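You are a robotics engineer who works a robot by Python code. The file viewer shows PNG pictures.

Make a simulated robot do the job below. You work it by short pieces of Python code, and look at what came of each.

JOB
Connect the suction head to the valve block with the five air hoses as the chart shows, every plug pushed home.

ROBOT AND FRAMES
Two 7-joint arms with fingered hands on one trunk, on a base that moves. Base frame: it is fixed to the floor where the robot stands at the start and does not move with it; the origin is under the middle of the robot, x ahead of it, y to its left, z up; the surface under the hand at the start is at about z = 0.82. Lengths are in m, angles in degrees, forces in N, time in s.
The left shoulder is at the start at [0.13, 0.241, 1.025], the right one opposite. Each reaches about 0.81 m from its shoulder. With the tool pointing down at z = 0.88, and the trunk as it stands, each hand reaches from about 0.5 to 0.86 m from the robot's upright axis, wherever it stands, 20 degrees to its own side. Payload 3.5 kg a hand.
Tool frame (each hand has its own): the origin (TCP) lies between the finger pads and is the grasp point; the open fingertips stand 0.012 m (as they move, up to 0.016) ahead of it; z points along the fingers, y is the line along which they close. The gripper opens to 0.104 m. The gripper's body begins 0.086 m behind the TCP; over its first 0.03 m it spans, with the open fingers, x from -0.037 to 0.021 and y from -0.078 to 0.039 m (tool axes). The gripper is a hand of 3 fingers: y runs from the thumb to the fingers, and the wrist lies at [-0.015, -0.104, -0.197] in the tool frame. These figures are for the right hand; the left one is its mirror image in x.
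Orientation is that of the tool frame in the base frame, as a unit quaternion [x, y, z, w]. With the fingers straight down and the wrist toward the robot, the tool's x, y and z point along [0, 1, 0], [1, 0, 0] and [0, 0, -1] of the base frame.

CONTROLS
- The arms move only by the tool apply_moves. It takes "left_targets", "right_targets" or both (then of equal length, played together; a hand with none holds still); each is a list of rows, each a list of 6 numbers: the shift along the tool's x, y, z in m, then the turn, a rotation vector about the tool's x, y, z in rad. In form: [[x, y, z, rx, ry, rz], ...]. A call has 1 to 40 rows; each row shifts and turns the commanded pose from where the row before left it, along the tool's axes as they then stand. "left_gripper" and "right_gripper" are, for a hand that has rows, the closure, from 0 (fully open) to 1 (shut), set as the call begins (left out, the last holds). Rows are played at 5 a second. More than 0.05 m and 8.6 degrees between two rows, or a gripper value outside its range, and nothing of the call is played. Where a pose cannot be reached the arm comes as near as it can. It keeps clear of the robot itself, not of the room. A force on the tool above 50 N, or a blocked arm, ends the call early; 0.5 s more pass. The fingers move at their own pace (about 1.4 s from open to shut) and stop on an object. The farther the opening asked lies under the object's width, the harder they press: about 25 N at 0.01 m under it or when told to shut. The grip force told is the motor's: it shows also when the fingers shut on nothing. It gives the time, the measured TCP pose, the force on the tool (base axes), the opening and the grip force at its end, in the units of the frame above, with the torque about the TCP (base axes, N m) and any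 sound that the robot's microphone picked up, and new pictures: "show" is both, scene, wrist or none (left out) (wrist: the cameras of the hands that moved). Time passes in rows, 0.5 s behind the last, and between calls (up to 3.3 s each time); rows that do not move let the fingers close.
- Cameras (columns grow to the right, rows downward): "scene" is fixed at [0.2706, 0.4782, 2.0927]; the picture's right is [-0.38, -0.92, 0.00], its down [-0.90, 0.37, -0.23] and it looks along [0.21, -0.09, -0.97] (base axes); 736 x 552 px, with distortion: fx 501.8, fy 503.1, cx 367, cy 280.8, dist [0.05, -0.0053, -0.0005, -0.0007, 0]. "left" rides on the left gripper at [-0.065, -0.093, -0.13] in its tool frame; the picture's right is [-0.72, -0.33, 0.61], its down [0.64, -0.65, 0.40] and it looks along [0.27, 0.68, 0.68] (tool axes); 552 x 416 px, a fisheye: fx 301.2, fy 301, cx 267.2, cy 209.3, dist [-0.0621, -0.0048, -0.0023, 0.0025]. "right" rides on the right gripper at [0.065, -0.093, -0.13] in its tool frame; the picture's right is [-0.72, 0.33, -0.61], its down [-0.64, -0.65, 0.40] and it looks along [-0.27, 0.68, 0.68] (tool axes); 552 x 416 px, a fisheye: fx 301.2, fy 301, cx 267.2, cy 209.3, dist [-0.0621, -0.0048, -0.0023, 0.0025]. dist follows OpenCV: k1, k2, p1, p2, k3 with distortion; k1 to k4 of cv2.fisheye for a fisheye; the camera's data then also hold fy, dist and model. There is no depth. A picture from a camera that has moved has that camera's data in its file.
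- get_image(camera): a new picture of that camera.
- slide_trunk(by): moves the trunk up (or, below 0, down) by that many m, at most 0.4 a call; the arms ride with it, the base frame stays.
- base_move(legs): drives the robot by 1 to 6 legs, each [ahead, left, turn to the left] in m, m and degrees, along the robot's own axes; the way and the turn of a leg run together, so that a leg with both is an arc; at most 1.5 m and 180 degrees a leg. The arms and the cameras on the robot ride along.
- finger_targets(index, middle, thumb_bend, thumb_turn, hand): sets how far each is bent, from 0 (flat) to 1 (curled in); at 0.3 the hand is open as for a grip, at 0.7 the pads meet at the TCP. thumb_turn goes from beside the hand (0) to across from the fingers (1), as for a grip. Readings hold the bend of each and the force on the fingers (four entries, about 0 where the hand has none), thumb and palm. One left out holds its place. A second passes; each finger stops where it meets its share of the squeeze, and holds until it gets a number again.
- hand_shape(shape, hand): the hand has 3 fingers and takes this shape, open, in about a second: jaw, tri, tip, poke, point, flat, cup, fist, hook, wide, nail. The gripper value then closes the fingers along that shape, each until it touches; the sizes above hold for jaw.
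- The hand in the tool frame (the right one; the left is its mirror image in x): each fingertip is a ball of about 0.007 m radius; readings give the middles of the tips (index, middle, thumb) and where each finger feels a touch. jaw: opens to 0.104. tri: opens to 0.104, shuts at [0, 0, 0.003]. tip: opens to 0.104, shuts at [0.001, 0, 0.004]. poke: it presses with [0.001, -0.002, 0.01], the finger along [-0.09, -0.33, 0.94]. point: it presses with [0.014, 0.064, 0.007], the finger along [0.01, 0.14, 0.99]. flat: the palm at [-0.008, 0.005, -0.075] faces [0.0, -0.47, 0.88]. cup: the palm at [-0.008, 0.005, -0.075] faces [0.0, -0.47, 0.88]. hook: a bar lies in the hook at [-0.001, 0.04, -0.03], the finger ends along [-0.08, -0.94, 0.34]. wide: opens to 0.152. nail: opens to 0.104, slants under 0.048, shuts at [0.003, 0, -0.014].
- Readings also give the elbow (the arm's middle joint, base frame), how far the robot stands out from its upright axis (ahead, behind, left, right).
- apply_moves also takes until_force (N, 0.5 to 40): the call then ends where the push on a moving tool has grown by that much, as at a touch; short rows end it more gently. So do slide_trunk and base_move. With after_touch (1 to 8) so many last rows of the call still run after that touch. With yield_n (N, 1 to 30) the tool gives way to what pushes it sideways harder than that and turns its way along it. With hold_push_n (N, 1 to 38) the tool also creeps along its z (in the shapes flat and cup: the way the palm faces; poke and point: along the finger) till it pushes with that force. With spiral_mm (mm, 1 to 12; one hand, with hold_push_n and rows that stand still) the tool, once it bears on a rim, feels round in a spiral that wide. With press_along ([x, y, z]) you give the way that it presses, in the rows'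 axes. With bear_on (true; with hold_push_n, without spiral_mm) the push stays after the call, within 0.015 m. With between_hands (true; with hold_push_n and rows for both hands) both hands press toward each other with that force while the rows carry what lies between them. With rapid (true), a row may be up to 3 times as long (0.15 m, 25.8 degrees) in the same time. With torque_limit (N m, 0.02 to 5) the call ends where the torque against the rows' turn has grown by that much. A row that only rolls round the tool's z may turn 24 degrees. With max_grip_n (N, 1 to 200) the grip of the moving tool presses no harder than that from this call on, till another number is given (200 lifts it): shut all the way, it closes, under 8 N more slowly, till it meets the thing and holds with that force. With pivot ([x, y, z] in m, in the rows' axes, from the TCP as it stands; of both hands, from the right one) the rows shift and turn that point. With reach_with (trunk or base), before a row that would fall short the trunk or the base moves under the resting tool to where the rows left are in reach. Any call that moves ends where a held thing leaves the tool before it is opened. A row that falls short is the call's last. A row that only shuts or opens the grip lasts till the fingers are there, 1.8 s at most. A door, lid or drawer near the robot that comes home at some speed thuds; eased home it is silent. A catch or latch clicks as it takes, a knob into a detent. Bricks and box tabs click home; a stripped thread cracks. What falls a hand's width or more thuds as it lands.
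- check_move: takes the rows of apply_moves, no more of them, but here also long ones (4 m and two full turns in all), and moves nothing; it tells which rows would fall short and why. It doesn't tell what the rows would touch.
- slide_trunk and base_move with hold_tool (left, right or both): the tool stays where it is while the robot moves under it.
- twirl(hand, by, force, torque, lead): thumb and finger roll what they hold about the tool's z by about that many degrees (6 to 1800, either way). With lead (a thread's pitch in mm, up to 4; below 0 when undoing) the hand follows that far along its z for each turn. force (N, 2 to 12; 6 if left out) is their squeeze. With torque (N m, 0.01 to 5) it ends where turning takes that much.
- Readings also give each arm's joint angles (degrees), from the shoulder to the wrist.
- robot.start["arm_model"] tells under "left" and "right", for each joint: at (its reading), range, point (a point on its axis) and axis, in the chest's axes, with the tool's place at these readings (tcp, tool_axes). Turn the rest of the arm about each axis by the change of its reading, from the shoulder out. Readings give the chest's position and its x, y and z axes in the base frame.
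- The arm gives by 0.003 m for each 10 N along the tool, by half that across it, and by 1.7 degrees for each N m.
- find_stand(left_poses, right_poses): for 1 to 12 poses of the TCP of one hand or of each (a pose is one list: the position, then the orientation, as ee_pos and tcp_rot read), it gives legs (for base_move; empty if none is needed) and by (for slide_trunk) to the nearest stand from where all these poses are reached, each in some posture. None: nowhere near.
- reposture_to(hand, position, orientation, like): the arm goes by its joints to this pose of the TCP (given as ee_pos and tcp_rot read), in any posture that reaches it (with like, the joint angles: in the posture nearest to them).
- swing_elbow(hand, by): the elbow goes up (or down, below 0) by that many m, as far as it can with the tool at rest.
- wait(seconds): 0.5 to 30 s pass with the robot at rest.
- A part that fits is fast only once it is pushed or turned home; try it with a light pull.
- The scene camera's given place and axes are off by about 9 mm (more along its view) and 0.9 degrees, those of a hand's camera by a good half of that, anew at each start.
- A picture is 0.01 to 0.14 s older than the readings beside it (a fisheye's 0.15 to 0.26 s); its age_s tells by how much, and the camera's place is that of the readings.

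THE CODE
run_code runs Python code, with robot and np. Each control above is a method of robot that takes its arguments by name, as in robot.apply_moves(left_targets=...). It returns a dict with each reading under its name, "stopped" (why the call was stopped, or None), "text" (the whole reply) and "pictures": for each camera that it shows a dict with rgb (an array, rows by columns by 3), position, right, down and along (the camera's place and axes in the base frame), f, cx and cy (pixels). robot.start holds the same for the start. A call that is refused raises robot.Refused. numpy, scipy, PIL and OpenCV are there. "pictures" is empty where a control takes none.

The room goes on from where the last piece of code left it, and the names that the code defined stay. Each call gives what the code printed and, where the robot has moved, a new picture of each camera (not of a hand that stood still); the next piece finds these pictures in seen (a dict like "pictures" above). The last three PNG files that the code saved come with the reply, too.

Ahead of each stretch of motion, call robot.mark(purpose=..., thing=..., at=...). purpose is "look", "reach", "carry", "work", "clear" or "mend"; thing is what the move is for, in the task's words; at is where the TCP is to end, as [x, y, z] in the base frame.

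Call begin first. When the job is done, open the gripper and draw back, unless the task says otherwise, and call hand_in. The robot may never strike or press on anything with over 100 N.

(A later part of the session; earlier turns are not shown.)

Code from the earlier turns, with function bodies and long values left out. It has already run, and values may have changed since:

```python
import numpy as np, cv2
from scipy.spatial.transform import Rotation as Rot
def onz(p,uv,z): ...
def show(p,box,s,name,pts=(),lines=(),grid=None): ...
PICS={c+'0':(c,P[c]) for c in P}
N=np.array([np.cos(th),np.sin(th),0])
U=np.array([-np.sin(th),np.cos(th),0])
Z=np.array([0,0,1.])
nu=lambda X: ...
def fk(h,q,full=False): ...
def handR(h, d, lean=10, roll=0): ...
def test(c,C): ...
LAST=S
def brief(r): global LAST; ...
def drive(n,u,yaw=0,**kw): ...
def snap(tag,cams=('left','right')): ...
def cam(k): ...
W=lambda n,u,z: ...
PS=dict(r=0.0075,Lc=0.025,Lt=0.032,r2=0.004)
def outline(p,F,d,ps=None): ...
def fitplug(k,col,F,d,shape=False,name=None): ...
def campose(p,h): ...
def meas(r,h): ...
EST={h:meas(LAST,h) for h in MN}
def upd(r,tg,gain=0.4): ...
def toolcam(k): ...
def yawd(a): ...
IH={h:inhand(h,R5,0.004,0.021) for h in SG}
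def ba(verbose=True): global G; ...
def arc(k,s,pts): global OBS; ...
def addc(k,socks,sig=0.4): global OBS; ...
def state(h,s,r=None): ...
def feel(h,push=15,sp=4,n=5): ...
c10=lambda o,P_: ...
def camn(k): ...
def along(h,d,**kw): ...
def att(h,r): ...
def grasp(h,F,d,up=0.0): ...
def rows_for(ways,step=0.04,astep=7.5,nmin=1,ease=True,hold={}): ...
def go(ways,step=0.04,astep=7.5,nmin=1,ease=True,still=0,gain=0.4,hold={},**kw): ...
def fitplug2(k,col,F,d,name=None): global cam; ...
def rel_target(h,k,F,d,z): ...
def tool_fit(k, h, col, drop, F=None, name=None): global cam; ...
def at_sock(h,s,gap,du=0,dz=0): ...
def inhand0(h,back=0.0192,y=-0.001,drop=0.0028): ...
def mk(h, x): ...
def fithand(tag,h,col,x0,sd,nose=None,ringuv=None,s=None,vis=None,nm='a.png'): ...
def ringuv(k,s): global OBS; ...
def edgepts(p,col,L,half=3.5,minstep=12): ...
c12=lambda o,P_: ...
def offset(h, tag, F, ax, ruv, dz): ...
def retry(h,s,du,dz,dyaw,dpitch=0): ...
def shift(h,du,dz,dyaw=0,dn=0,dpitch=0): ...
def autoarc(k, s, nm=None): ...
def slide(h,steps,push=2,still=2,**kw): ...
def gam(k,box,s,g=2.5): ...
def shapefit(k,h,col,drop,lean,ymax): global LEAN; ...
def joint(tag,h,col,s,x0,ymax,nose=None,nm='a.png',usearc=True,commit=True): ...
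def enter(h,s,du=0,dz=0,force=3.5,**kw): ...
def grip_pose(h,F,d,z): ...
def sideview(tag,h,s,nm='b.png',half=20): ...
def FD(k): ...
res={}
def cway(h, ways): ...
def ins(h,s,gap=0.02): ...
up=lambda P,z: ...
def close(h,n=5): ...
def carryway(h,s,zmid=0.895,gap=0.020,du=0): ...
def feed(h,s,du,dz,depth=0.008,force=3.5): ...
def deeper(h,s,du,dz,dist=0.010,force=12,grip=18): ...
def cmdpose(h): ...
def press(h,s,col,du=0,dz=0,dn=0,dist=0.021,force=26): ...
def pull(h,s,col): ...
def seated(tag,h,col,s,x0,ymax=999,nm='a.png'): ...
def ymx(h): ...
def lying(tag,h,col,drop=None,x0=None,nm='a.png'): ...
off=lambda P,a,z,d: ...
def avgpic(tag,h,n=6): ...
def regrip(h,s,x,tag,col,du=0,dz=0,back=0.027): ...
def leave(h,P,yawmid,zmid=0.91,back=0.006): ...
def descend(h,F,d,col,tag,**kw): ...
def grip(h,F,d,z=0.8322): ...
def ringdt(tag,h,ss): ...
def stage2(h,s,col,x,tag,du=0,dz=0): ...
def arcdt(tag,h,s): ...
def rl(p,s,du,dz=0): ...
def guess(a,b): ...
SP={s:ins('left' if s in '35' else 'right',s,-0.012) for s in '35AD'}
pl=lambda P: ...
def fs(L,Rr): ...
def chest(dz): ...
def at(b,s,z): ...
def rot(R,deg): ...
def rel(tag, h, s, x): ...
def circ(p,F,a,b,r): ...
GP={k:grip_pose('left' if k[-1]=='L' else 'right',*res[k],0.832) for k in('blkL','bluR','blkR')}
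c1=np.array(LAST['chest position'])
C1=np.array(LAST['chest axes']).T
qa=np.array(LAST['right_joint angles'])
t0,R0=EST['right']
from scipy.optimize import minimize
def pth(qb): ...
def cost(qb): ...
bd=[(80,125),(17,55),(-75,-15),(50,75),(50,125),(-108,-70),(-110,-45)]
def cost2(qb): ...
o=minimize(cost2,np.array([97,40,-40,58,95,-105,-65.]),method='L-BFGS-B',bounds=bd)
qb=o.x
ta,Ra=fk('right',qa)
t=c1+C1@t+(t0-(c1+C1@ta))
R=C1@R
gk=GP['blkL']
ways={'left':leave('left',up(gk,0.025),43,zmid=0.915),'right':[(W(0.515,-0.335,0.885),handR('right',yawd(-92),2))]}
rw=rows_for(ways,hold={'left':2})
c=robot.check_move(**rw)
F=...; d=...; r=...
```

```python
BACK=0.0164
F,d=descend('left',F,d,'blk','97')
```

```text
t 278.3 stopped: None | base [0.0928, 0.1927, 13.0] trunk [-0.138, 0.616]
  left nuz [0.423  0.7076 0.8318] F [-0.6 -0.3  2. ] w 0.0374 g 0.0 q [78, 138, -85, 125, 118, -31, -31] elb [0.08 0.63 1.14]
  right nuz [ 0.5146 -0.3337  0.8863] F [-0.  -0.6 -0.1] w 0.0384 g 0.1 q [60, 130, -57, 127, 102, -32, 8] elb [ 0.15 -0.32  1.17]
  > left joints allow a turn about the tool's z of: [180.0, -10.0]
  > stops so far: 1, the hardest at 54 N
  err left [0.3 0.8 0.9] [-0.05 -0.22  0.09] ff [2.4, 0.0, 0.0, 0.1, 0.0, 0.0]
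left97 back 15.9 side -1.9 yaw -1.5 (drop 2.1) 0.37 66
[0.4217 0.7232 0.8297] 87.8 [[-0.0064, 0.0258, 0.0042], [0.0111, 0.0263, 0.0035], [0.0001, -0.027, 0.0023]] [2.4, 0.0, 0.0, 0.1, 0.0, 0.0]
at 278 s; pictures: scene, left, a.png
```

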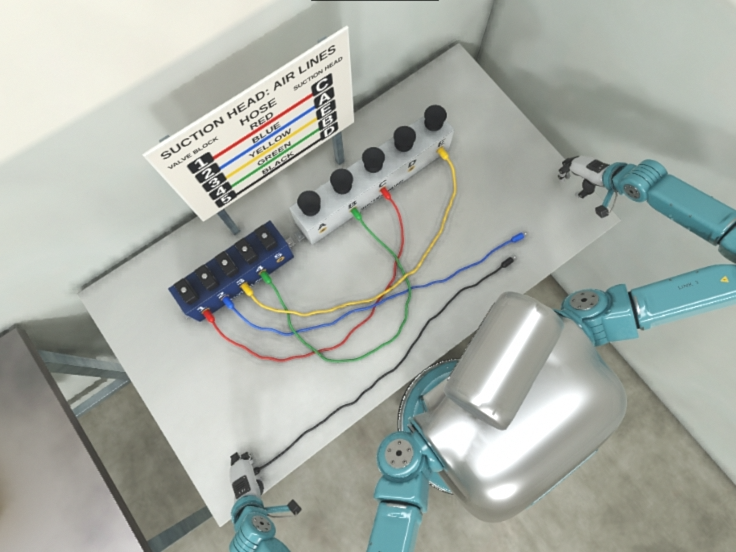

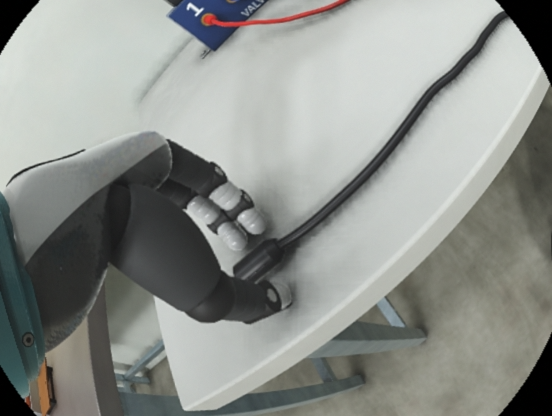

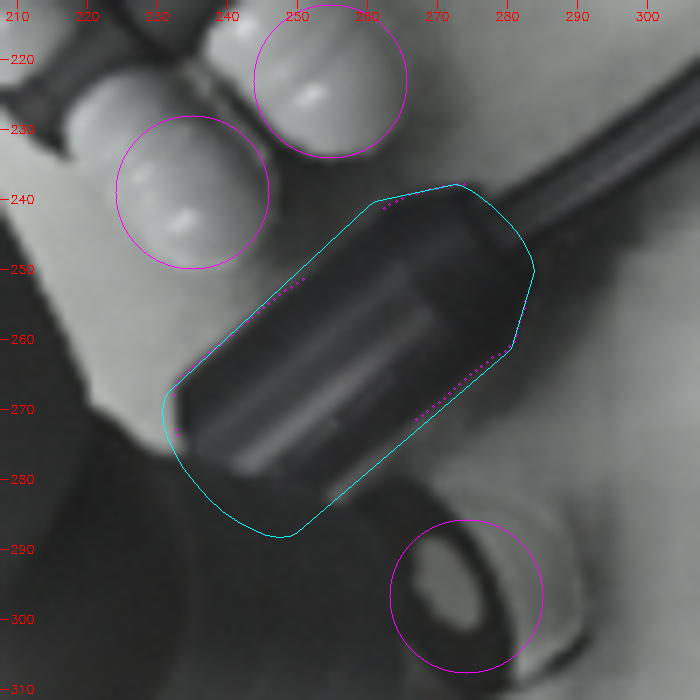

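```python
t,R=EST['left']
r=go({'left':[(t+0.0004*Z-0.0005*R[:,1],handR('left',yawd(87.3),2))]},step=0.004,astep=4,ease=False,still=4,max_grip_n=10,left_gripper=1); print(r['left_fingertips'],r['left_finger forces'])
PS0=dict(PS); PS.update(r=0.0079,r2=0.0048)
snap('98',('left',)); x=seated('98','left','blk','5',[0.0164,-0.0015,0.003,0,0],259)
```

```text
t 279.8 stopped: None | base [0.0928, 0.1927, 13.0] trunk [-0.138, 0.616]
  left nuz [0.4234 0.7071 0.8322] F [ 0.9 -1.   1.9] w 0.0121 g 10.3 q [77, 138, -84, 125, 117, -30, -29] elb [0.08 0.63 1.15]
  right nuz [ 0.5146 -0.3338  0.8861] F [0.7 0.  0.1] w 0.0384 g 0.1 q [60, 130, -57, 127, 102, -32, 8] elb [ 0.15 -0.32  1.17]
  > left joints allow a turn about the tool's z of: [180.0, -10.0]
  > stops so far: 1, the hardest at 54 N
  err left [ 1.1 -0.5 -0.1] [0.19 0.02 0.03] ff [6.4, 1.8, 0.0, 0.0, 5.7, 0.0]
[[-0.0058, 0.0112, 0.0045], [0.0111, 0.0128, 0.0036], [-0.0003, -0.0174, 0.0025]] [6.4, 1.8, 0.0, 0.0, 5.7, 0.0]
left98 back 15.7 y -4.6 drop 3.2 yaw -0.2 pitch 0.3 n 35 res 0.33
   front-socket [-383.   352.8  -40.8] world yaw 57.2, nose up -0.3
at 280 s; pictures: scene, left, a.png
```

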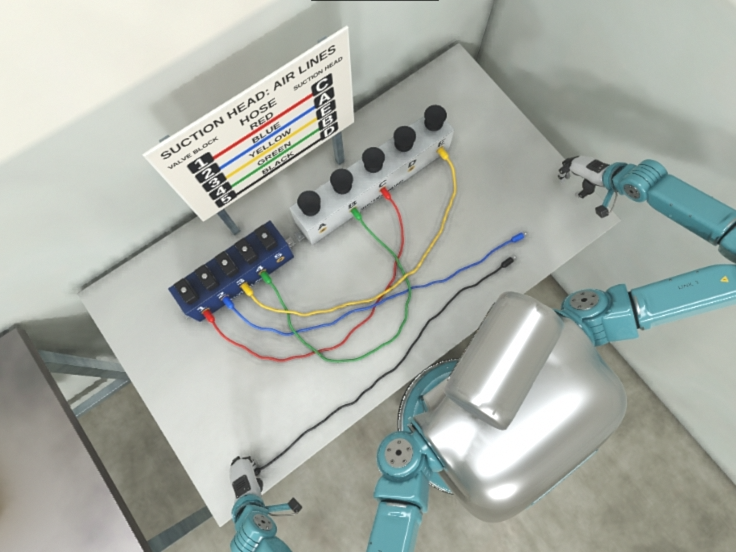

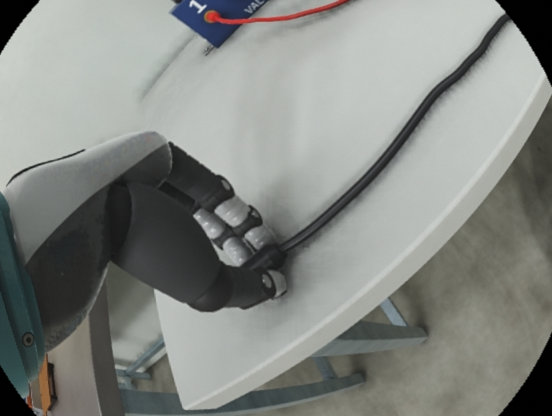

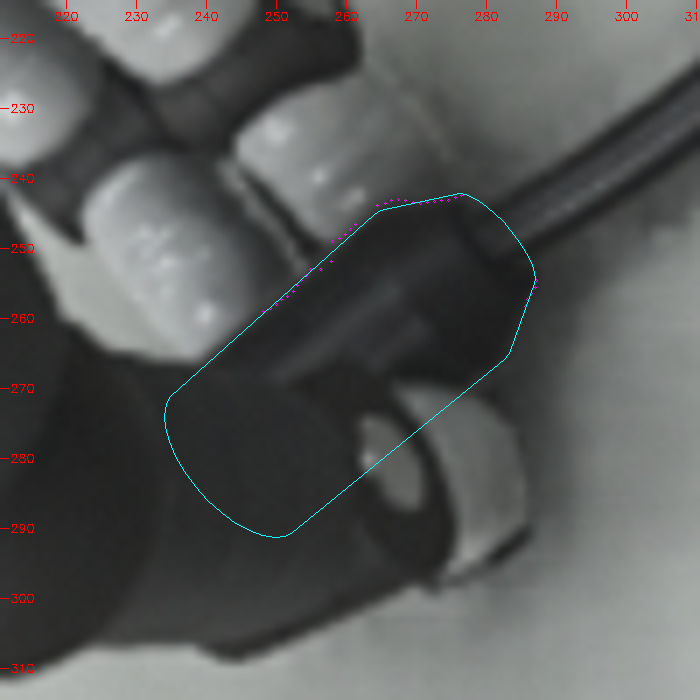

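```python
xl=np.array([0.016,-0.003,0.003,0,0]); IH['left']=mk('left',xl); t,R=EST['left']
hr=lambda y:handR('left',yawd(y),2)
w=[(t+0.008*Z,R),(W(0.46,0.70,0.868),hr(81)),(W(0.60,0.63,0.902),hr(52)),(W(0.705,0.50,0.908),hr(22)),(W(0.735,0.395,0.895),hr(5)),at_sock('left','5',0.036,0.0005,0.005),at_sock('left','5',0.020)]
rw=rows_for({'left':w},step=0.035,astep=7,hold={'left':1}); c=robot.check_move(**rw); print(len(rw['left_targets']),c['text'].split('\n')[0])
if 'every row' in c['text']:
    robot.mark(purpose='carry',thing='black plug to valve port 5',at=w[-1][0].tolist())
    r=go({'left':w},step=0.035,astep=7,hold={'left':1},still=1)
    snap('99'); print(r['left_fingertips'],r['left_finger forces'],ymx('left')); x=seated('99','left','blk','5',xl,263); autoarc('left99','5','b.png')
```

```text
19 every row is in reach
t 284.0 stopped: None | base [0.0928, 0.1927, 13.0] trunk [-0.138, 0.616]
  left nuz [0.7651 0.3687 0.8701] F [ 0.3 -0.1 -0.4] w 0.0107 g 10.4 q [91, 32, -50, 63, 96, -92, -62] elb [0.52 0.55 0.98]
  right nuz [ 0.5147 -0.3335  0.8862] F [0.8 0.5 0.3] w 0.0384 g 0.0 q [60, 130, -57, 127, 102, -32, 8] elb [ 0.15 -0.32  1.17]
  > left joints allow a turn about the tool's z of: [30.0, -220.0]
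  > stops so far: 1, the hardest at 54 N
  err left [-0.5  1.  -2.3] [-0.37 -0.03 -0.05] ff [6.2, 3.2, 0.0, 0.0, 9.3, 0.0]
[[-0.0053, 0.0113, 0.0052], [0.0111, 0.0128, 0.0036], [0.0003, -0.016, 0.0026]] [6.2, 3.2, 0.0, 0.0, 9.3, 0.0] 261.99399294351093
left99 back 15.7 y -3.5 drop 2.6 yaw 1.9 pitch -0.5 n 51 res 0.16
   front-socket [-20.5   0.4  -0.3] world yaw -1.9, nose up 0.6
left99 5 ring shift [-1.84  5.11] 31
at 284 s; pictures: scene, left, a.png, b.png
```

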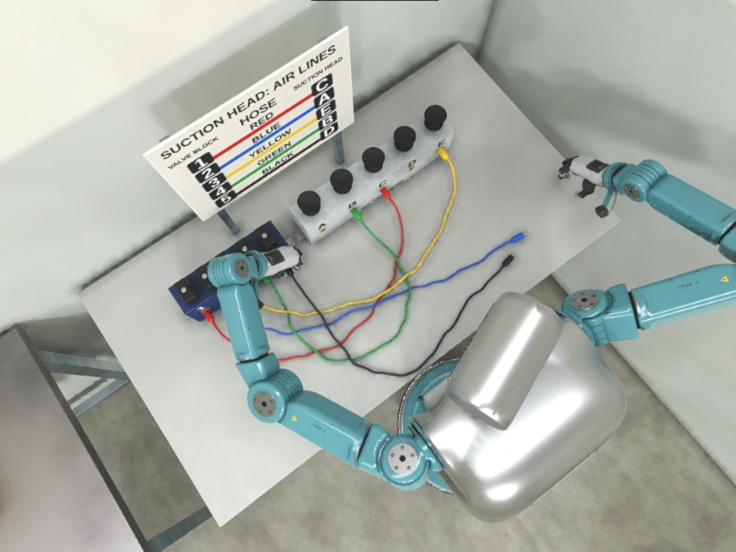

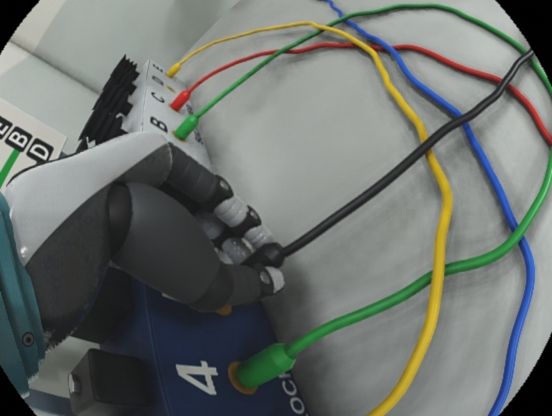

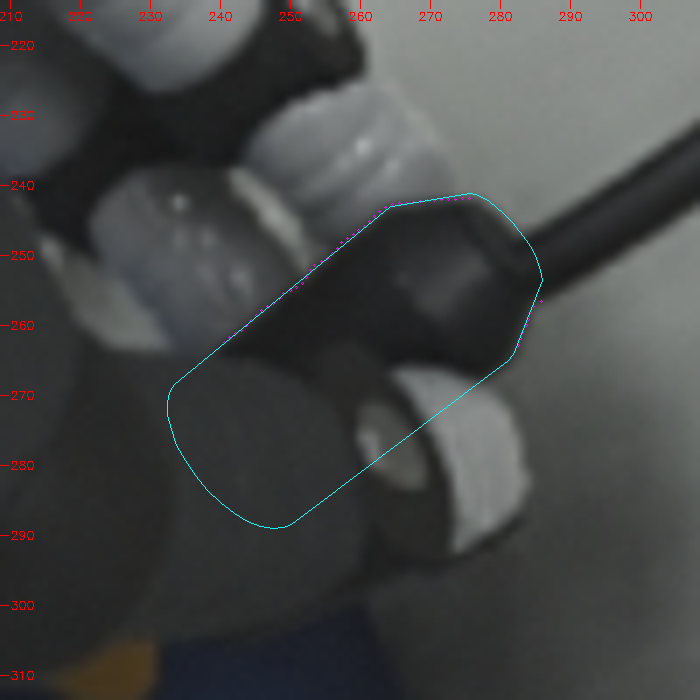

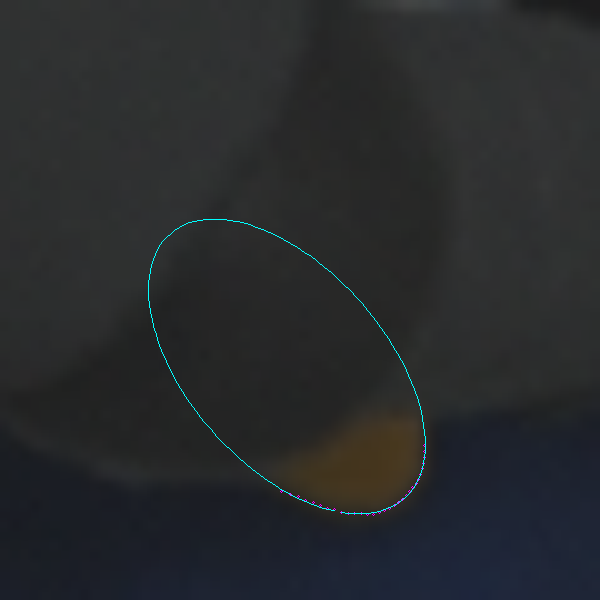

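```python
xl=np.array([0.0165,-0.0027,0.0037,np.radians(2.3),0.0])
print(nu(EST['left'][0]),nu(campose(PICS['left99'][1],'left')[0]),nu(np.array(LAST['left_ee_pos'])))
e=arcdt('99','left','5'); e4=arcdt('99','left','4'); rel('99','left','5',xl)
autoarc('left99','4','a.png')
sv=EST['left']
for tg,s in(('88','2'),('92','2'),('62','1'),('93','2'),('94','2')):
    print(tg,end=' '); autoarc('left'+tg,s)
q=toolcam('left99'); show(q,(222,228,302,308),9,'b.png',[],[outline(q,*mk('left',xl))])
```

```text
[0.7658 0.3674 0.8718] [0.7658 0.3674 0.8708] [0.7651 0.3687 0.8701]
left99 5 ring shift [-1.84  5.11] 31
dt [-2.7 -2.1 -0.8] res [ 2.98 -4.86]
left99 4 ring shift [-2.12  3.62] 53
dt [-2.  -1.4 -1.4] res [ 3.52 -3.67]
left99 5 ring shift [-1.84  5.11] 31
nose - ring px [ 9.03 -9.71] J [[-0.97, 0.39, -1.17], [0.8, 1.28, -0.31]] est [-4.7 -1.2 -1.6]
  n -5 -> u,z [-5.77 -5.49]
  n 0 -> u,z [-10.25 -11.13]
  n 0.5 -> u,z [-10.7  -11.69]
  n 1 -> u,z [-11.15 -12.26]
left99 4 ring shift [-2.12  3.62] 53
88 left88 2 ring shift [ 0.99 -1.15] 55
92 left92 2 ring shift [ 1.03 -0.9 ] 55
62 left62 1 ring shift [-1.08  0.61] 56
93 left93 2 ring shift [-0.63 -0.2 ] 56
94 left94 2 ring shift [ 1.29 -1.19] 55
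at 284 s; pictures: a.png, b.png
```

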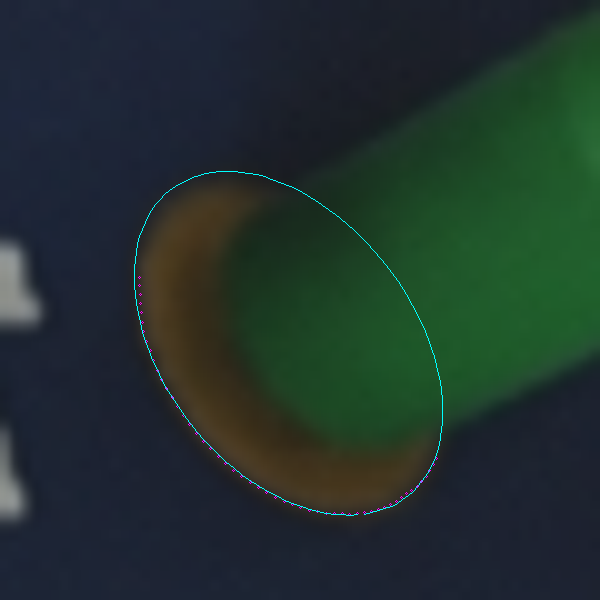

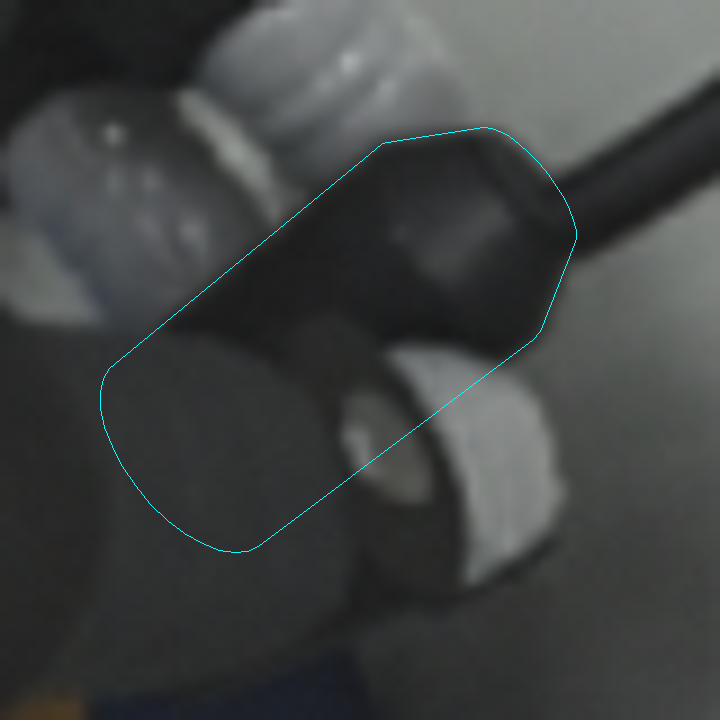

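```python
snap('100',('left',)); print(nu(campose(PICS['left100'][1],'left')[0]))
x=seated('100','left','blk','5',xl,263)
e=arcdt('100','left','5'); e4=arcdt('100','left','4'); rel('100','left','5',x)
```

```text
[0.7658 0.3674 0.8708]
left100 back 16.0 y -2.9 drop 3.2 yaw 2.8 pitch 0.2 n 52 res 0.17
   front-socket [-20.2  -0.4  -1.2] world yaw -2.8, nose up -0.1
left100 5 ring shift [-1.86  5.03] 31
dt [-2.7 -2.  -0.8] res [ 2.99 -4.78]
left100 4 ring shift [-2.11  3.59] 53
dt [-2.  -1.4 -1.4] res [ 3.51 -3.64]
left100 5 ring shift [-1.86  5.03] 31
nose - ring px [  9.11 -10.15] J [[-0.97, 0.39, -1.17], [0.8, 1.28, -0.31]] est [-5.2 -1.2 -1.2]
  n -5 -> u,z [-6.16 -5.68]
  n 0 -> u,z [-10.64 -11.32]
  n 0.5 -> u,z [-11.09 -11.89]
  n 1 -> u,z [-11.54 -12.45]
at 284 s; pictures: a.png
```

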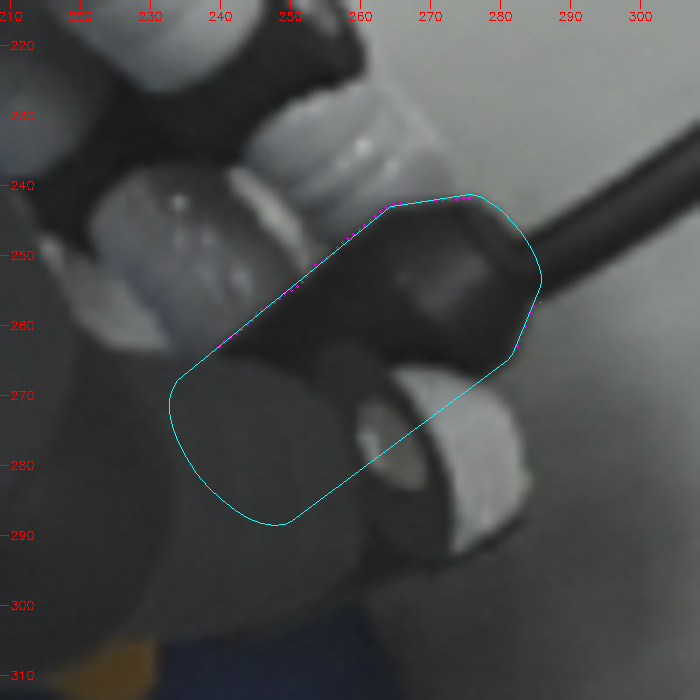

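```python
r=brief(robot.wait(seconds=0.5)); snap('101',('left',)); print(nu(campose(PICS['left101'][1],'left')[0]),r['left_fingertips'])
x=seated('101','left','blk','5',xl,263)
e=arcdt('101','left','5'); e4=arcdt('101','left','4'); rel('101','left','5',x)
```

```text
t 284.5 stopped: None | base [0.0928, 0.1927, 13.0] trunk [-0.138, 0.616]
  left nuz [0.7651 0.3687 0.8703] F [-0.8 -1.1 -0.5] w 0.0107 g 10.0 q [91, 32, -50, 64, 96, -92, -62] elb [0.52 0.55 0.98]
  right nuz [ 0.5146 -0.3336  0.8863] F [ 0.6  0.5 -0.6] w 0.0384 g 0.0 q [60, 130, -57, 127, 102, -32, 8] elb [ 0.15 -0.32  1.17]
  > stops so far: 1, the hardest at 54 N
[0.7665 0.3675 0.8724] [[-0.0053, 0.0113, 0.0052], [0.0111, 0.0128, 0.0036], [0.0003, -0.016, 0.0026]]
left101 back 16.1 y -2.9 drop 3.2 yaw 2.6 pitch 0.2 n 53 res 0.18
   front-socket [-20.1  -0.4  -1.2] world yaw -2.7, nose up -0.1
left101 5 ring shift [-0.76 -0.71] 11
dt [0.6 0.5 0.1] res [-0.62  1.15]
left101 4 ring shift [-0.88 -0.34] 54
dt [0.4 0.4 0.2] res [-0.59  0.91]
left101 5 ring shift [-0.76 -0.71] 11
nose - ring px [ 5.46 -4.11] J [[-0.97, 0.39, -1.17], [0.8, 1.28, -0.31]] est [-5.2 -1.1 -1.2]
  n -5 -> u,z [-0.22 -0.59]
  n 0 -> u,z [-4.7  -6.23]
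  n 0.5 -> u,z [-5.15 -6.8 ]
  n 1 -> u,z [-5.6  -7.36]
at 285 s; pictures: scene, a.png
```

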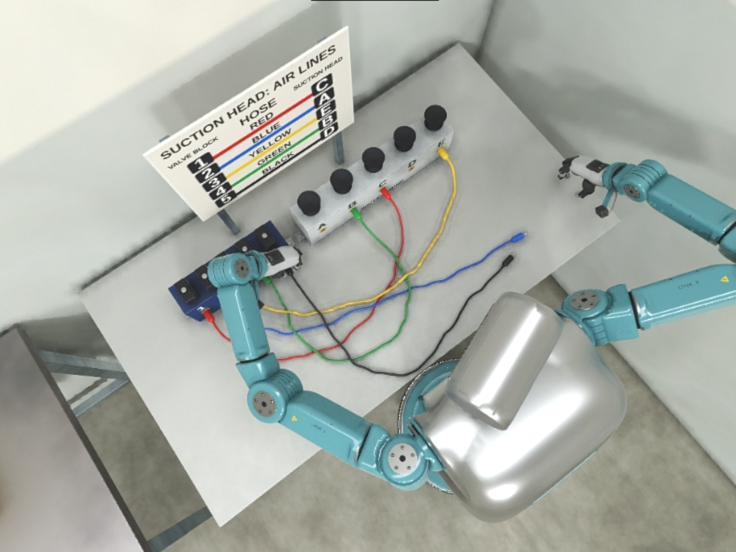

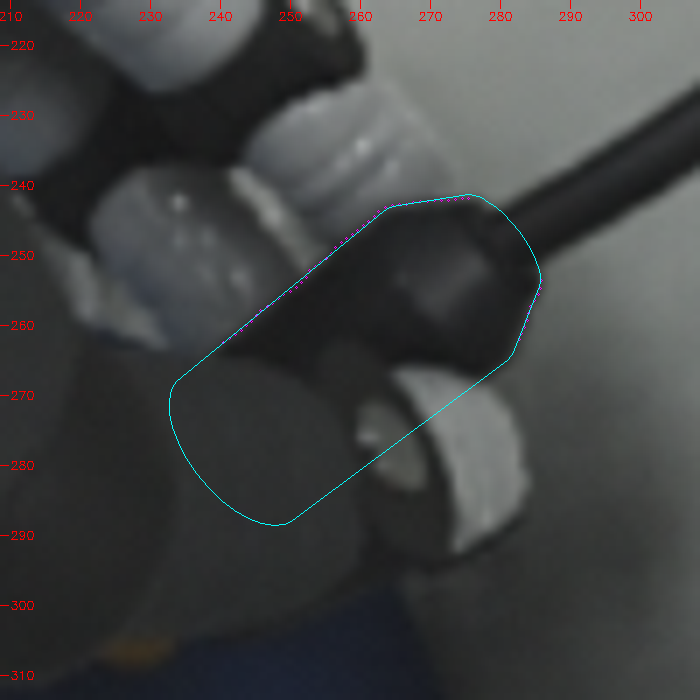

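```python
EST['left']=(EST['left'][0]+0.5*(e+e4),EST['left'][1])
xl=np.array([0.0163,-0.0028,0.0034,np.radians(2.6),np.radians(0.1)]); IH['left']=mk('left',xl)
r=feed('left','5',0,0.0001)
snap('102',('left',)); x=seated('102','left','blk','5',xl,263)
```

```text
t 286.8 stopped: stopped in row 9 (left hand): the force on the tool changed by as much as was asked; the commanded pose now lies on the row's line, as far along as the tool got | base [0.0929, 0.1927, 13.0] trunk [-0.138, 0.616]
  left nuz [0.7745 0.368  0.8731] F [-2.  -0.7 -0.5] w 0.0108 g 10.2 q [92, 31, -50, 61, 95, -92, -61] elb [0.52 0.54 0.99]
  right nuz [ 0.5146 -0.3336  0.8863] F [ 0.5 -0.7 -0.2] w 0.0384 g 0.0 q [60, 130, -57, 127, 102, -32, 8] elb [ 0.15 -0.32  1.17]
  > left joints allow a turn about the tool's z of: [30.0, -210.0]
  > stops so far: 1, the hardest at 54 N
  > stopped in row 9 (left hand): the force on the tool changed by as much as was asked; the commanded pose now lies on the row's line, as far along as the tool got
  est left [0.7748 0.3674 0.8732]
   left front - socket (mm) [-11.    0.1  -0. ] F [-2.  -0.7 -0.5] M [-0.04  0.01  0.01] tips [[-0.0053, 0.0113, 0.0052], [0.0111, 0.0128, 0.0036], [0.0003, -0.016, 0.0026]] [6.4, 3.3, 0.1, 0.0, 9.5, 0.1]
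left102 back 15.7 y -2.9 drop 3.1 yaw 2.5 pitch 0.4 n 55 res 0.19
   front-socket [-11.7   0.3   0.2] world yaw -0.1, nose up -0.6
at 287 s; pictures: scene, left, a.png
```

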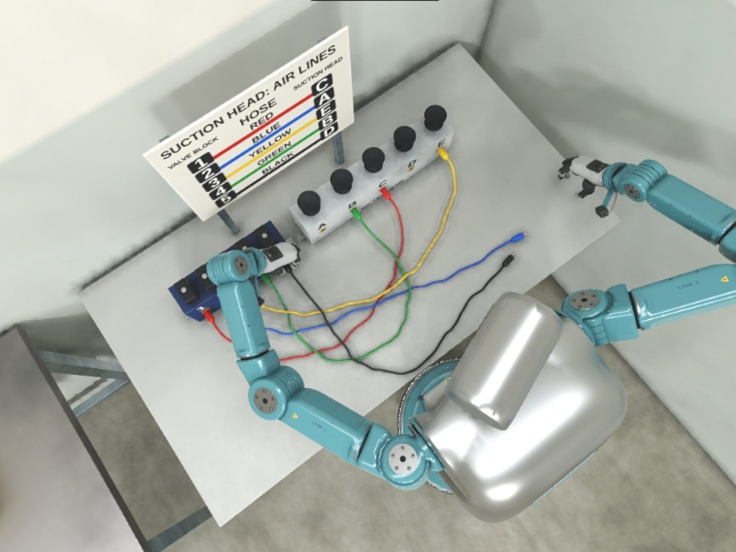

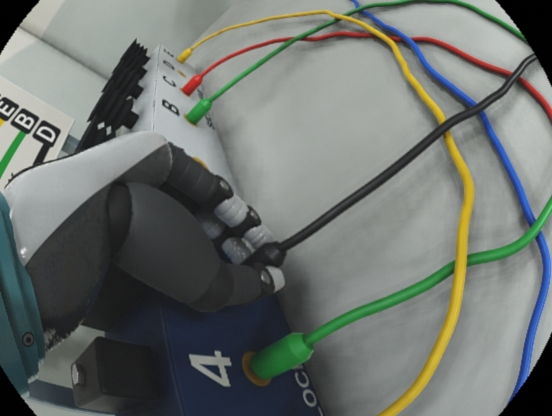

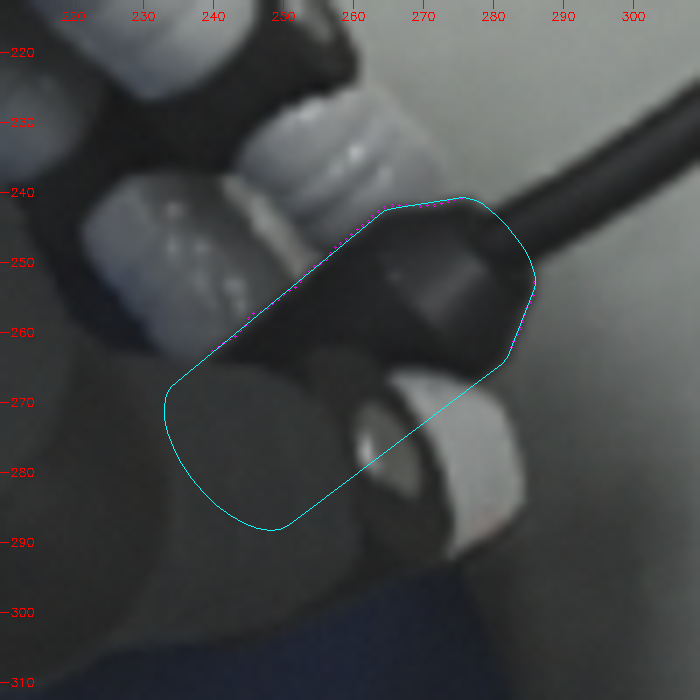

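```python
x=stage2('left','5','blk',x,'103',du=-0.0002,dz=-0.0002)
```

```text
t 288.9 stopped: stopped in row 7 (left hand): the force on the tool changed by as much as was asked; the commanded pose now lies on the row's line, as far along as the tool got | base [0.0929, 0.1928, 13.0] trunk [-0.138, 0.616]
  left nuz [0.7801 0.3681 0.8725] F [-5.8  2.6  1.5] w 0.0099 g 18.1 q [93, 30, -51, 59, 94, -92, -62] elb [0.52 0.54 0.99]
  right nuz [ 0.5148 -0.335   0.8853] F [ 0.3  0.4 -0.6] w 0.0384 g 0.0 q [60, 130, -57, 127, 102, -32, 8] elb [ 0.15 -0.32  1.17]
  > left joints allow a turn about the tool's z of: [20.0, -210.0]
  > stops so far: 1, the hardest at 54 N
  > stopped in row 7 (left hand): the force on the tool changed by as much as was asked; the commanded pose now lies on the row's line, as far along as the tool got
  est left [0.7796 0.367  0.8727]
   left front - socket (mm) [-6.2 -0.3 -0.5] F [-5.8  2.6  1.5] M [-0.01  0.02  0.03] tips [[-0.0069, 0.0098, 0.004], [0.0101, 0.0107, 0.0036], [-0.0009, -0.0164, 0.0032]] [11.6, 5.5, 0.1, 0.0, 19.5, 0.0]
left103 back 14.4 y -3.2 drop 2.8 yaw 2.1 pitch 0.9 n 54 res 0.19
   front-socket [-8.1  0.2 -0. ] world yaw 0.2, nose up -1.2
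gap 0.008065285188502991
t 290.1 stopped: None | base [0.0928, 0.1927, 13.0] trunk [-0.138, 0.616]
  left nuz [0.7662 0.3683 0.8725] F [-0.4 -0.2 -0.1] w 0.0229 g 0.0 q [91, 32, -50, 64, 95, -93, -62] elb [0.52 0.55 0.98]
  right nuz [ 0.5153 -0.3351  0.8852] F [ 1.   0.2 -0.5] w 0.0384 g 0.1 q [60, 130, -57, 127, 102, -32, 8] elb [ 0.15 -0.32  1.17]
  > left joints allow a turn about the tool's z of: [40.0, -220.0]
  > stops so far: 1, the hardest at 54 N
  err left [-0.  -0.2  0. ] [ 0.08 -0.03  0.12] ff [0.0, 0.0, 0.0, 0.0, 0.0, 0.1]
left103r back 25.4 y -2.7 drop 2.9 yaw 0.6 pitch -0.2 n 37 res 0.11
   front-socket [-9.5  0.7  0.2] world yaw -0.5, nose up 0.2
at 290 s; pictures: scene, left, b.png, a.png
```

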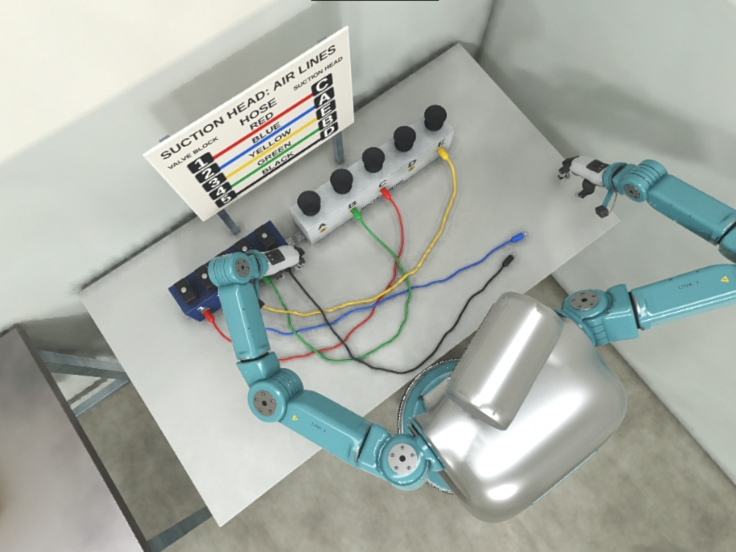

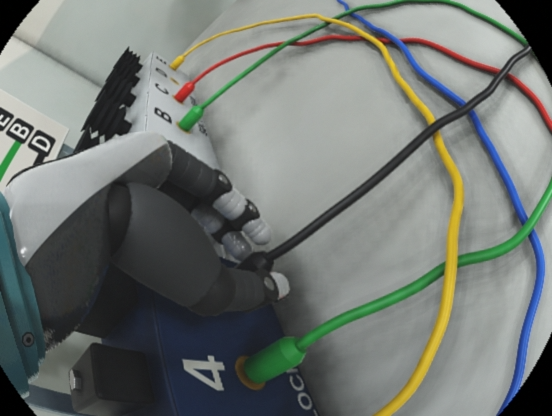

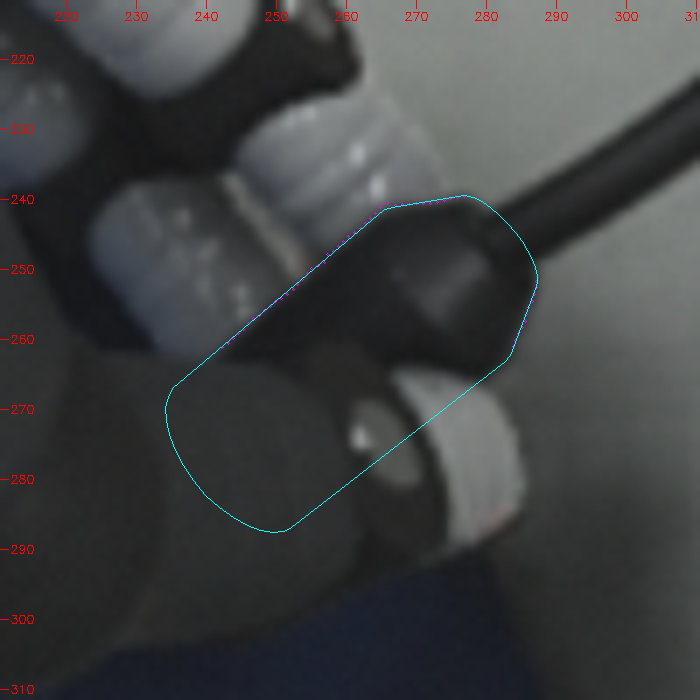

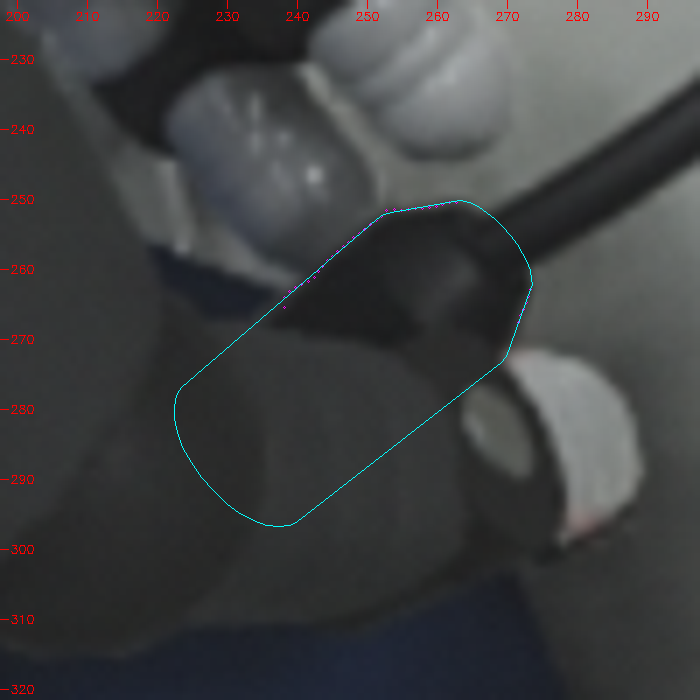

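```python
r=press('left','5','black',du=0.0013,dn=0.0008,dist=0.032,force=34)
if 'snap' in r['text']: r=pull('left','5','black')
snap('104',('left','scene','right'))
```

```text
t 291.3 stopped: None | base [0.0928, 0.1927, 13.0] trunk [-0.138, 0.616]
  left nuz [0.766  0.3679 0.8717] F [-3.   0.4  0.3] w 0.0067 g 21.5 q [91, 32, -50, 63, 96, -93, -62] elb [0.52 0.54 0.98]
  right nuz [ 0.515  -0.3351  0.8852] F [ 0.3 -0.1  0.2] w 0.0384 g 0.0 q [60, 130, -57, 127, 102, -32, 8] elb [ 0.15 -0.32  1.17]
  > left joints allow a turn about the tool's z of: [40.0, -220.0]
  > stops so far: 1, the hardest at 54 N
  err left [-1.8 -1.3 -1. ] [0.06 0.02 0.05] ff [10.5, 7.1, 0.1, 0.1, 15.0, 0.0]
t 293.7 stopped: stopped in row 9 (left hand): the force on the tool changed by as much as was asked; the commanded pose now lies on the row's line, as far along as the tool got | base [0.0931, 0.1928, 13.0] trunk [-0.138, 0.616]
  left nuz [0.775  0.3676 0.8727] F [-13.6   1.4   0.9] w 0.0051 g 25.0 q [93, 29, -50, 57, 95, -94, -65] elb [0.53 0.53 0.99]
  right nuz [ 0.5144 -0.3352  0.8856] F [ 0.9 -0.8 -0.2] w 0.0384 g 0.1 q [60, 130, -57, 127, 102, -32, 8] elb [ 0.15 -0.32  1.17]
  > left joints allow a turn about the tool's z of: [20.0, -210.0]
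  > heard: snap
  > stops so far: 1, the hardest at 54 N
  > stopped in row 9 (left hand): the force on the tool changed by as much as was asked; the commanded pose now lies on the row's line, as far along as the tool got
  est left [0.7756 0.3676 0.8726]
   left front - socket (mm) [-10.1  -0.5  -0.7] F [-13.6   1.4   0.9] M [-0.01  0.05 -0.15] tips [[-0.0087, 0.0056, 0.0027], [0.012, 0.012, 0.0041], [-0.0044, -0.0105, 0.0031]] [9.4, 9.9, 0.0, 0.0, 18.6, 0.0]
t 295.0 stopped: None | base [0.0929, 0.1927, 13.0] trunk [-0.138, 0.616]
  left nuz [0.7702 0.3674 0.8725] F [ 8.4 -0.1 -0.4] w 0.0047 g 24.8 q [92, 31, -49, 62, 95, -93, -62] elb [0.52 0.54 0.98]
  right nuz [ 0.5159 -0.3336  0.886 ] F [-0.7 -0.2  0.6] w 0.0384 g 0.1 q [60, 130, -57, 127, 102, -32, 8] elb [ 0.15 -0.32  1.17]
  > left joints allow a turn about the tool's z of: [30.0, -220.0]
  > stops so far: 1, the hardest at 54 N
  err left [-0.3  0.1 -0. ] [-0.21 -1.12  0.65] ff [2.9, 8.5, 0.0, 0.0, 11.0, 0.1]
   left front - socket (mm) [-15.   -0.3  -0.6] F [ 8.4 -0.1 -0.4] M [ 0.03 -0.02 -0.09] tips [[-0.006, 0.006, 0.0039], [0.012, 0.012, 0.0041], [-0.0043, -0.0109, 0.0031]] [2.9, 8.5, 0.0, 0.0, 11.0, 0.1]
at 295 s; pictures: scene, left
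```

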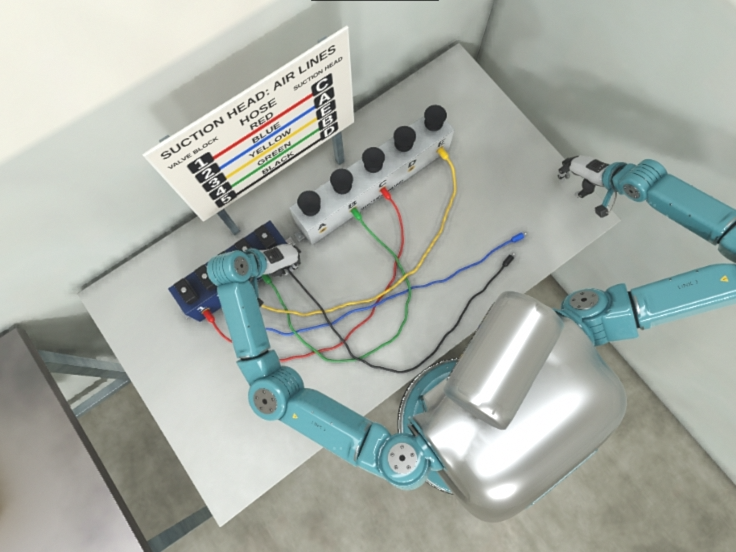

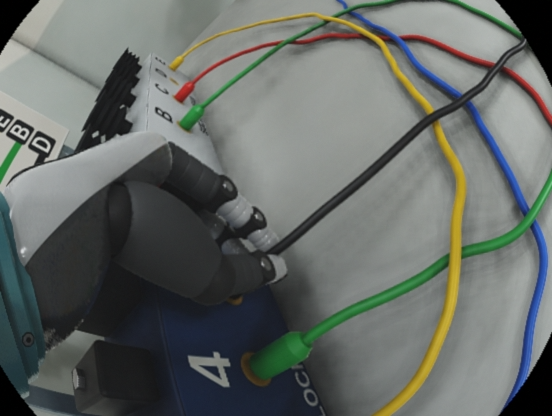

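```python
sc=cam('scene104')
res['bluR']=fitplug('scene104','blue',*res['bluR'])
res['blkR']=fitplug('scene104','blk',*guess((512.5,255.5),(505,264)),False,'a.png')
GP={k:grip_pose('right',*res[k],0.832) for k in('bluR','blkR')}
c1=np.array(LAST['chest position']); C1=np.array(LAST['chest axes']).T
POS={'left':[],'right':[('bluR',*GP['bluR']),('blkR',*GP['blkR']),('A',*SP['A']),('D',*SP['D'])]}
for dn,du in((0,0.03),(0,0.06),(-0.012,0.17),(-0.012,0.2),(-0.012,0.235)): print(dn,du); test(c1+du*U+dn*N,C1)
print([nu(onz(sc,np.array(q,float),0.8)).round(2) for q in((22,327),(140,548))])
show(sc,(330,230,540,400),5,'b.png',grid=20)
```

```text
scene104 blue front [ 0.4926 -0.1757  0.8294] yaw -99.7 rms 0.32 65 
scene104 blk front [ 0.4651 -0.1152  0.8294] yaw -77.1 rms 0.35 60 
0 0.03
   
   bluR:X104 blkR:X168 A:15 D:22 
0 0.06
   
   bluR:X68 blkR:X126 A:22 D:20 
-0.012 0.17
   
   bluR:11 blkR:4 A:29 D:X27 
-0.012 0.2
   
   bluR:17 blkR:10 A:27 D:X38 
-0.012 0.235
   
   bluR:25 blkR:18 A:26 D:X60 
[array([1.06, 0.99, 0.8 ]), array([0.44, 1.01, 0.8 ])]
at 295 s; pictures: a.png, b.png
```

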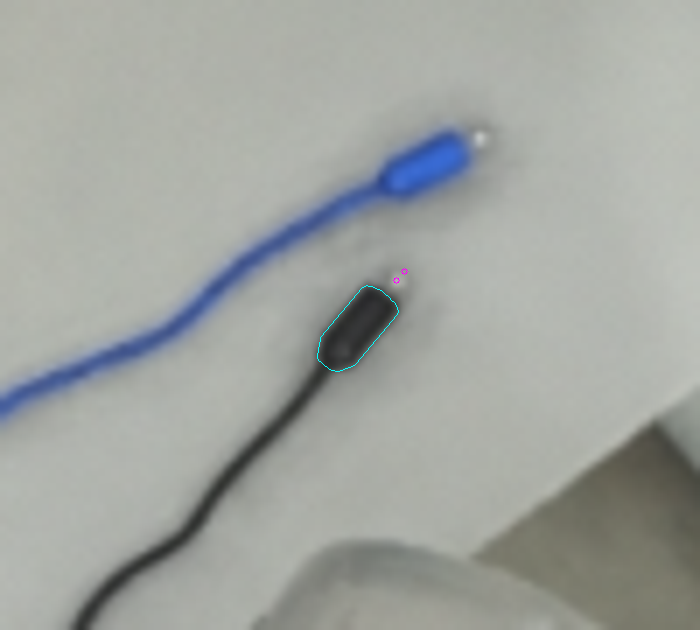

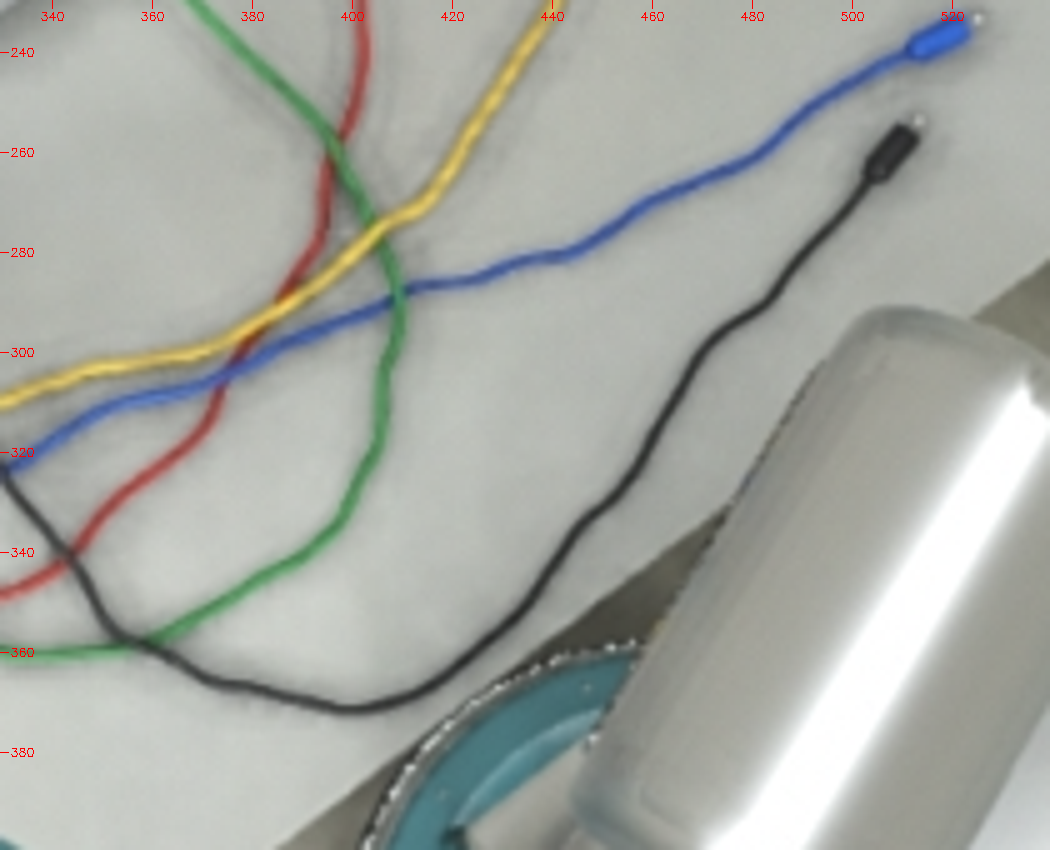

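```python
PS.update(PS0)
EST['left']=cmdpose('left'); t,R=EST['left']; PK=(W(0.65,0.38,1.0),handR('left',yawd(12),2))
ways={'left':[(t+0.028*Z-0.006*N,R),(t+0.075*Z-0.05*N,R),PK]}
rw=rows_for(ways,hold={'left':2}); c=robot.check_move(**rw); print(c['text'].split('\n')[0])
if 'every row' in c['text']:
    robot.mark(purpose='clear',thing='black plug in port 5',at=PK[0].tolist())
    r=go(ways,hold={'left':2},left_gripper=0.3,max_grip_n=10) if False else go(ways,hold={'left':2},left_gripper=0.64,max_grip_n=10)
    robot.mark(purpose='reach',thing='blue hose, right plug',at=GP['bluR'][0].tolist())
    b=nu(np.r_[r['robot x, y, heading'][:2],0]); r=drive(b[0]-0.012,b[1]+0.215)
    for h in('left','right'): EST[h]=meas(r,h); print(h,nu(EST[h][0]))
    cway('right',[up(GP['bluR'],0.025),GP['bluR'],up(GP['bluR'],0.04),(W(0.6,0.05,0.905),handR('right',yawd(-50),2)),ins('right','A'),SP['A']])
```

```text
every row is in reach
t 298.8 stopped: None | base [0.0928, 0.1927, 13.0] trunk [-0.138, 0.616]
  left nuz [0.6512 0.381  1.0008] F [ 0.1  0.1 -0.4] w 0.0385 g 0.1 q [96, 48, -41, 99, 104, -97, -24] elb [0.48 0.62 1.02]
  right nuz [ 0.5154 -0.3335  0.8861] F [ 0.9 -0.1 -0.7] w 0.0384 g 0.0 q [60, 130, -57, 127, 102, -32, 8] elb [ 0.15 -0.32  1.17]
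  > left joints allow a turn about the tool's z of: [120.0, -220.0]
  > stops so far: 1, the hardest at 54 N
  err left [1.2 0.2 0.8] [0.01 0.06 0.19] ff [0.0, 0.0, 0.1, 0.0, 0.0, 0.1]
t 300.7 stopped: None | base [0.0319, 0.3996, 12.8] trunk [-0.137, 0.617]
  left nuz [0.6399 0.5949 0.9995] F [ 0.8 -0.2 -0.3] w 0.0385 g 0.2 q [96, 48, -41, 99, 104, -97, -24] elb [0.46 0.83 1.02]
  right nuz [ 0.5019 -0.119   0.8853] F [-0.2 -0.6 -0.8] w 0.0384 g 0.2 q [60, 130, -57, 127, 102, -32, 8] elb [ 0.13 -0.11  1.18]
  > stops so far: 1, the hardest at 54 N
left [0.64   0.594  0.9997]
right [ 0.502  -0.1194  0.8853]
right every row is in reach
right fingertips at the last pose, as now bent (base frame): [[0.712, 0.435, 0.869], [0.729, 0.439, 0.87], [0.73, 0.385, 0.87]]
at 301 s; pictures: scene, right, left
```

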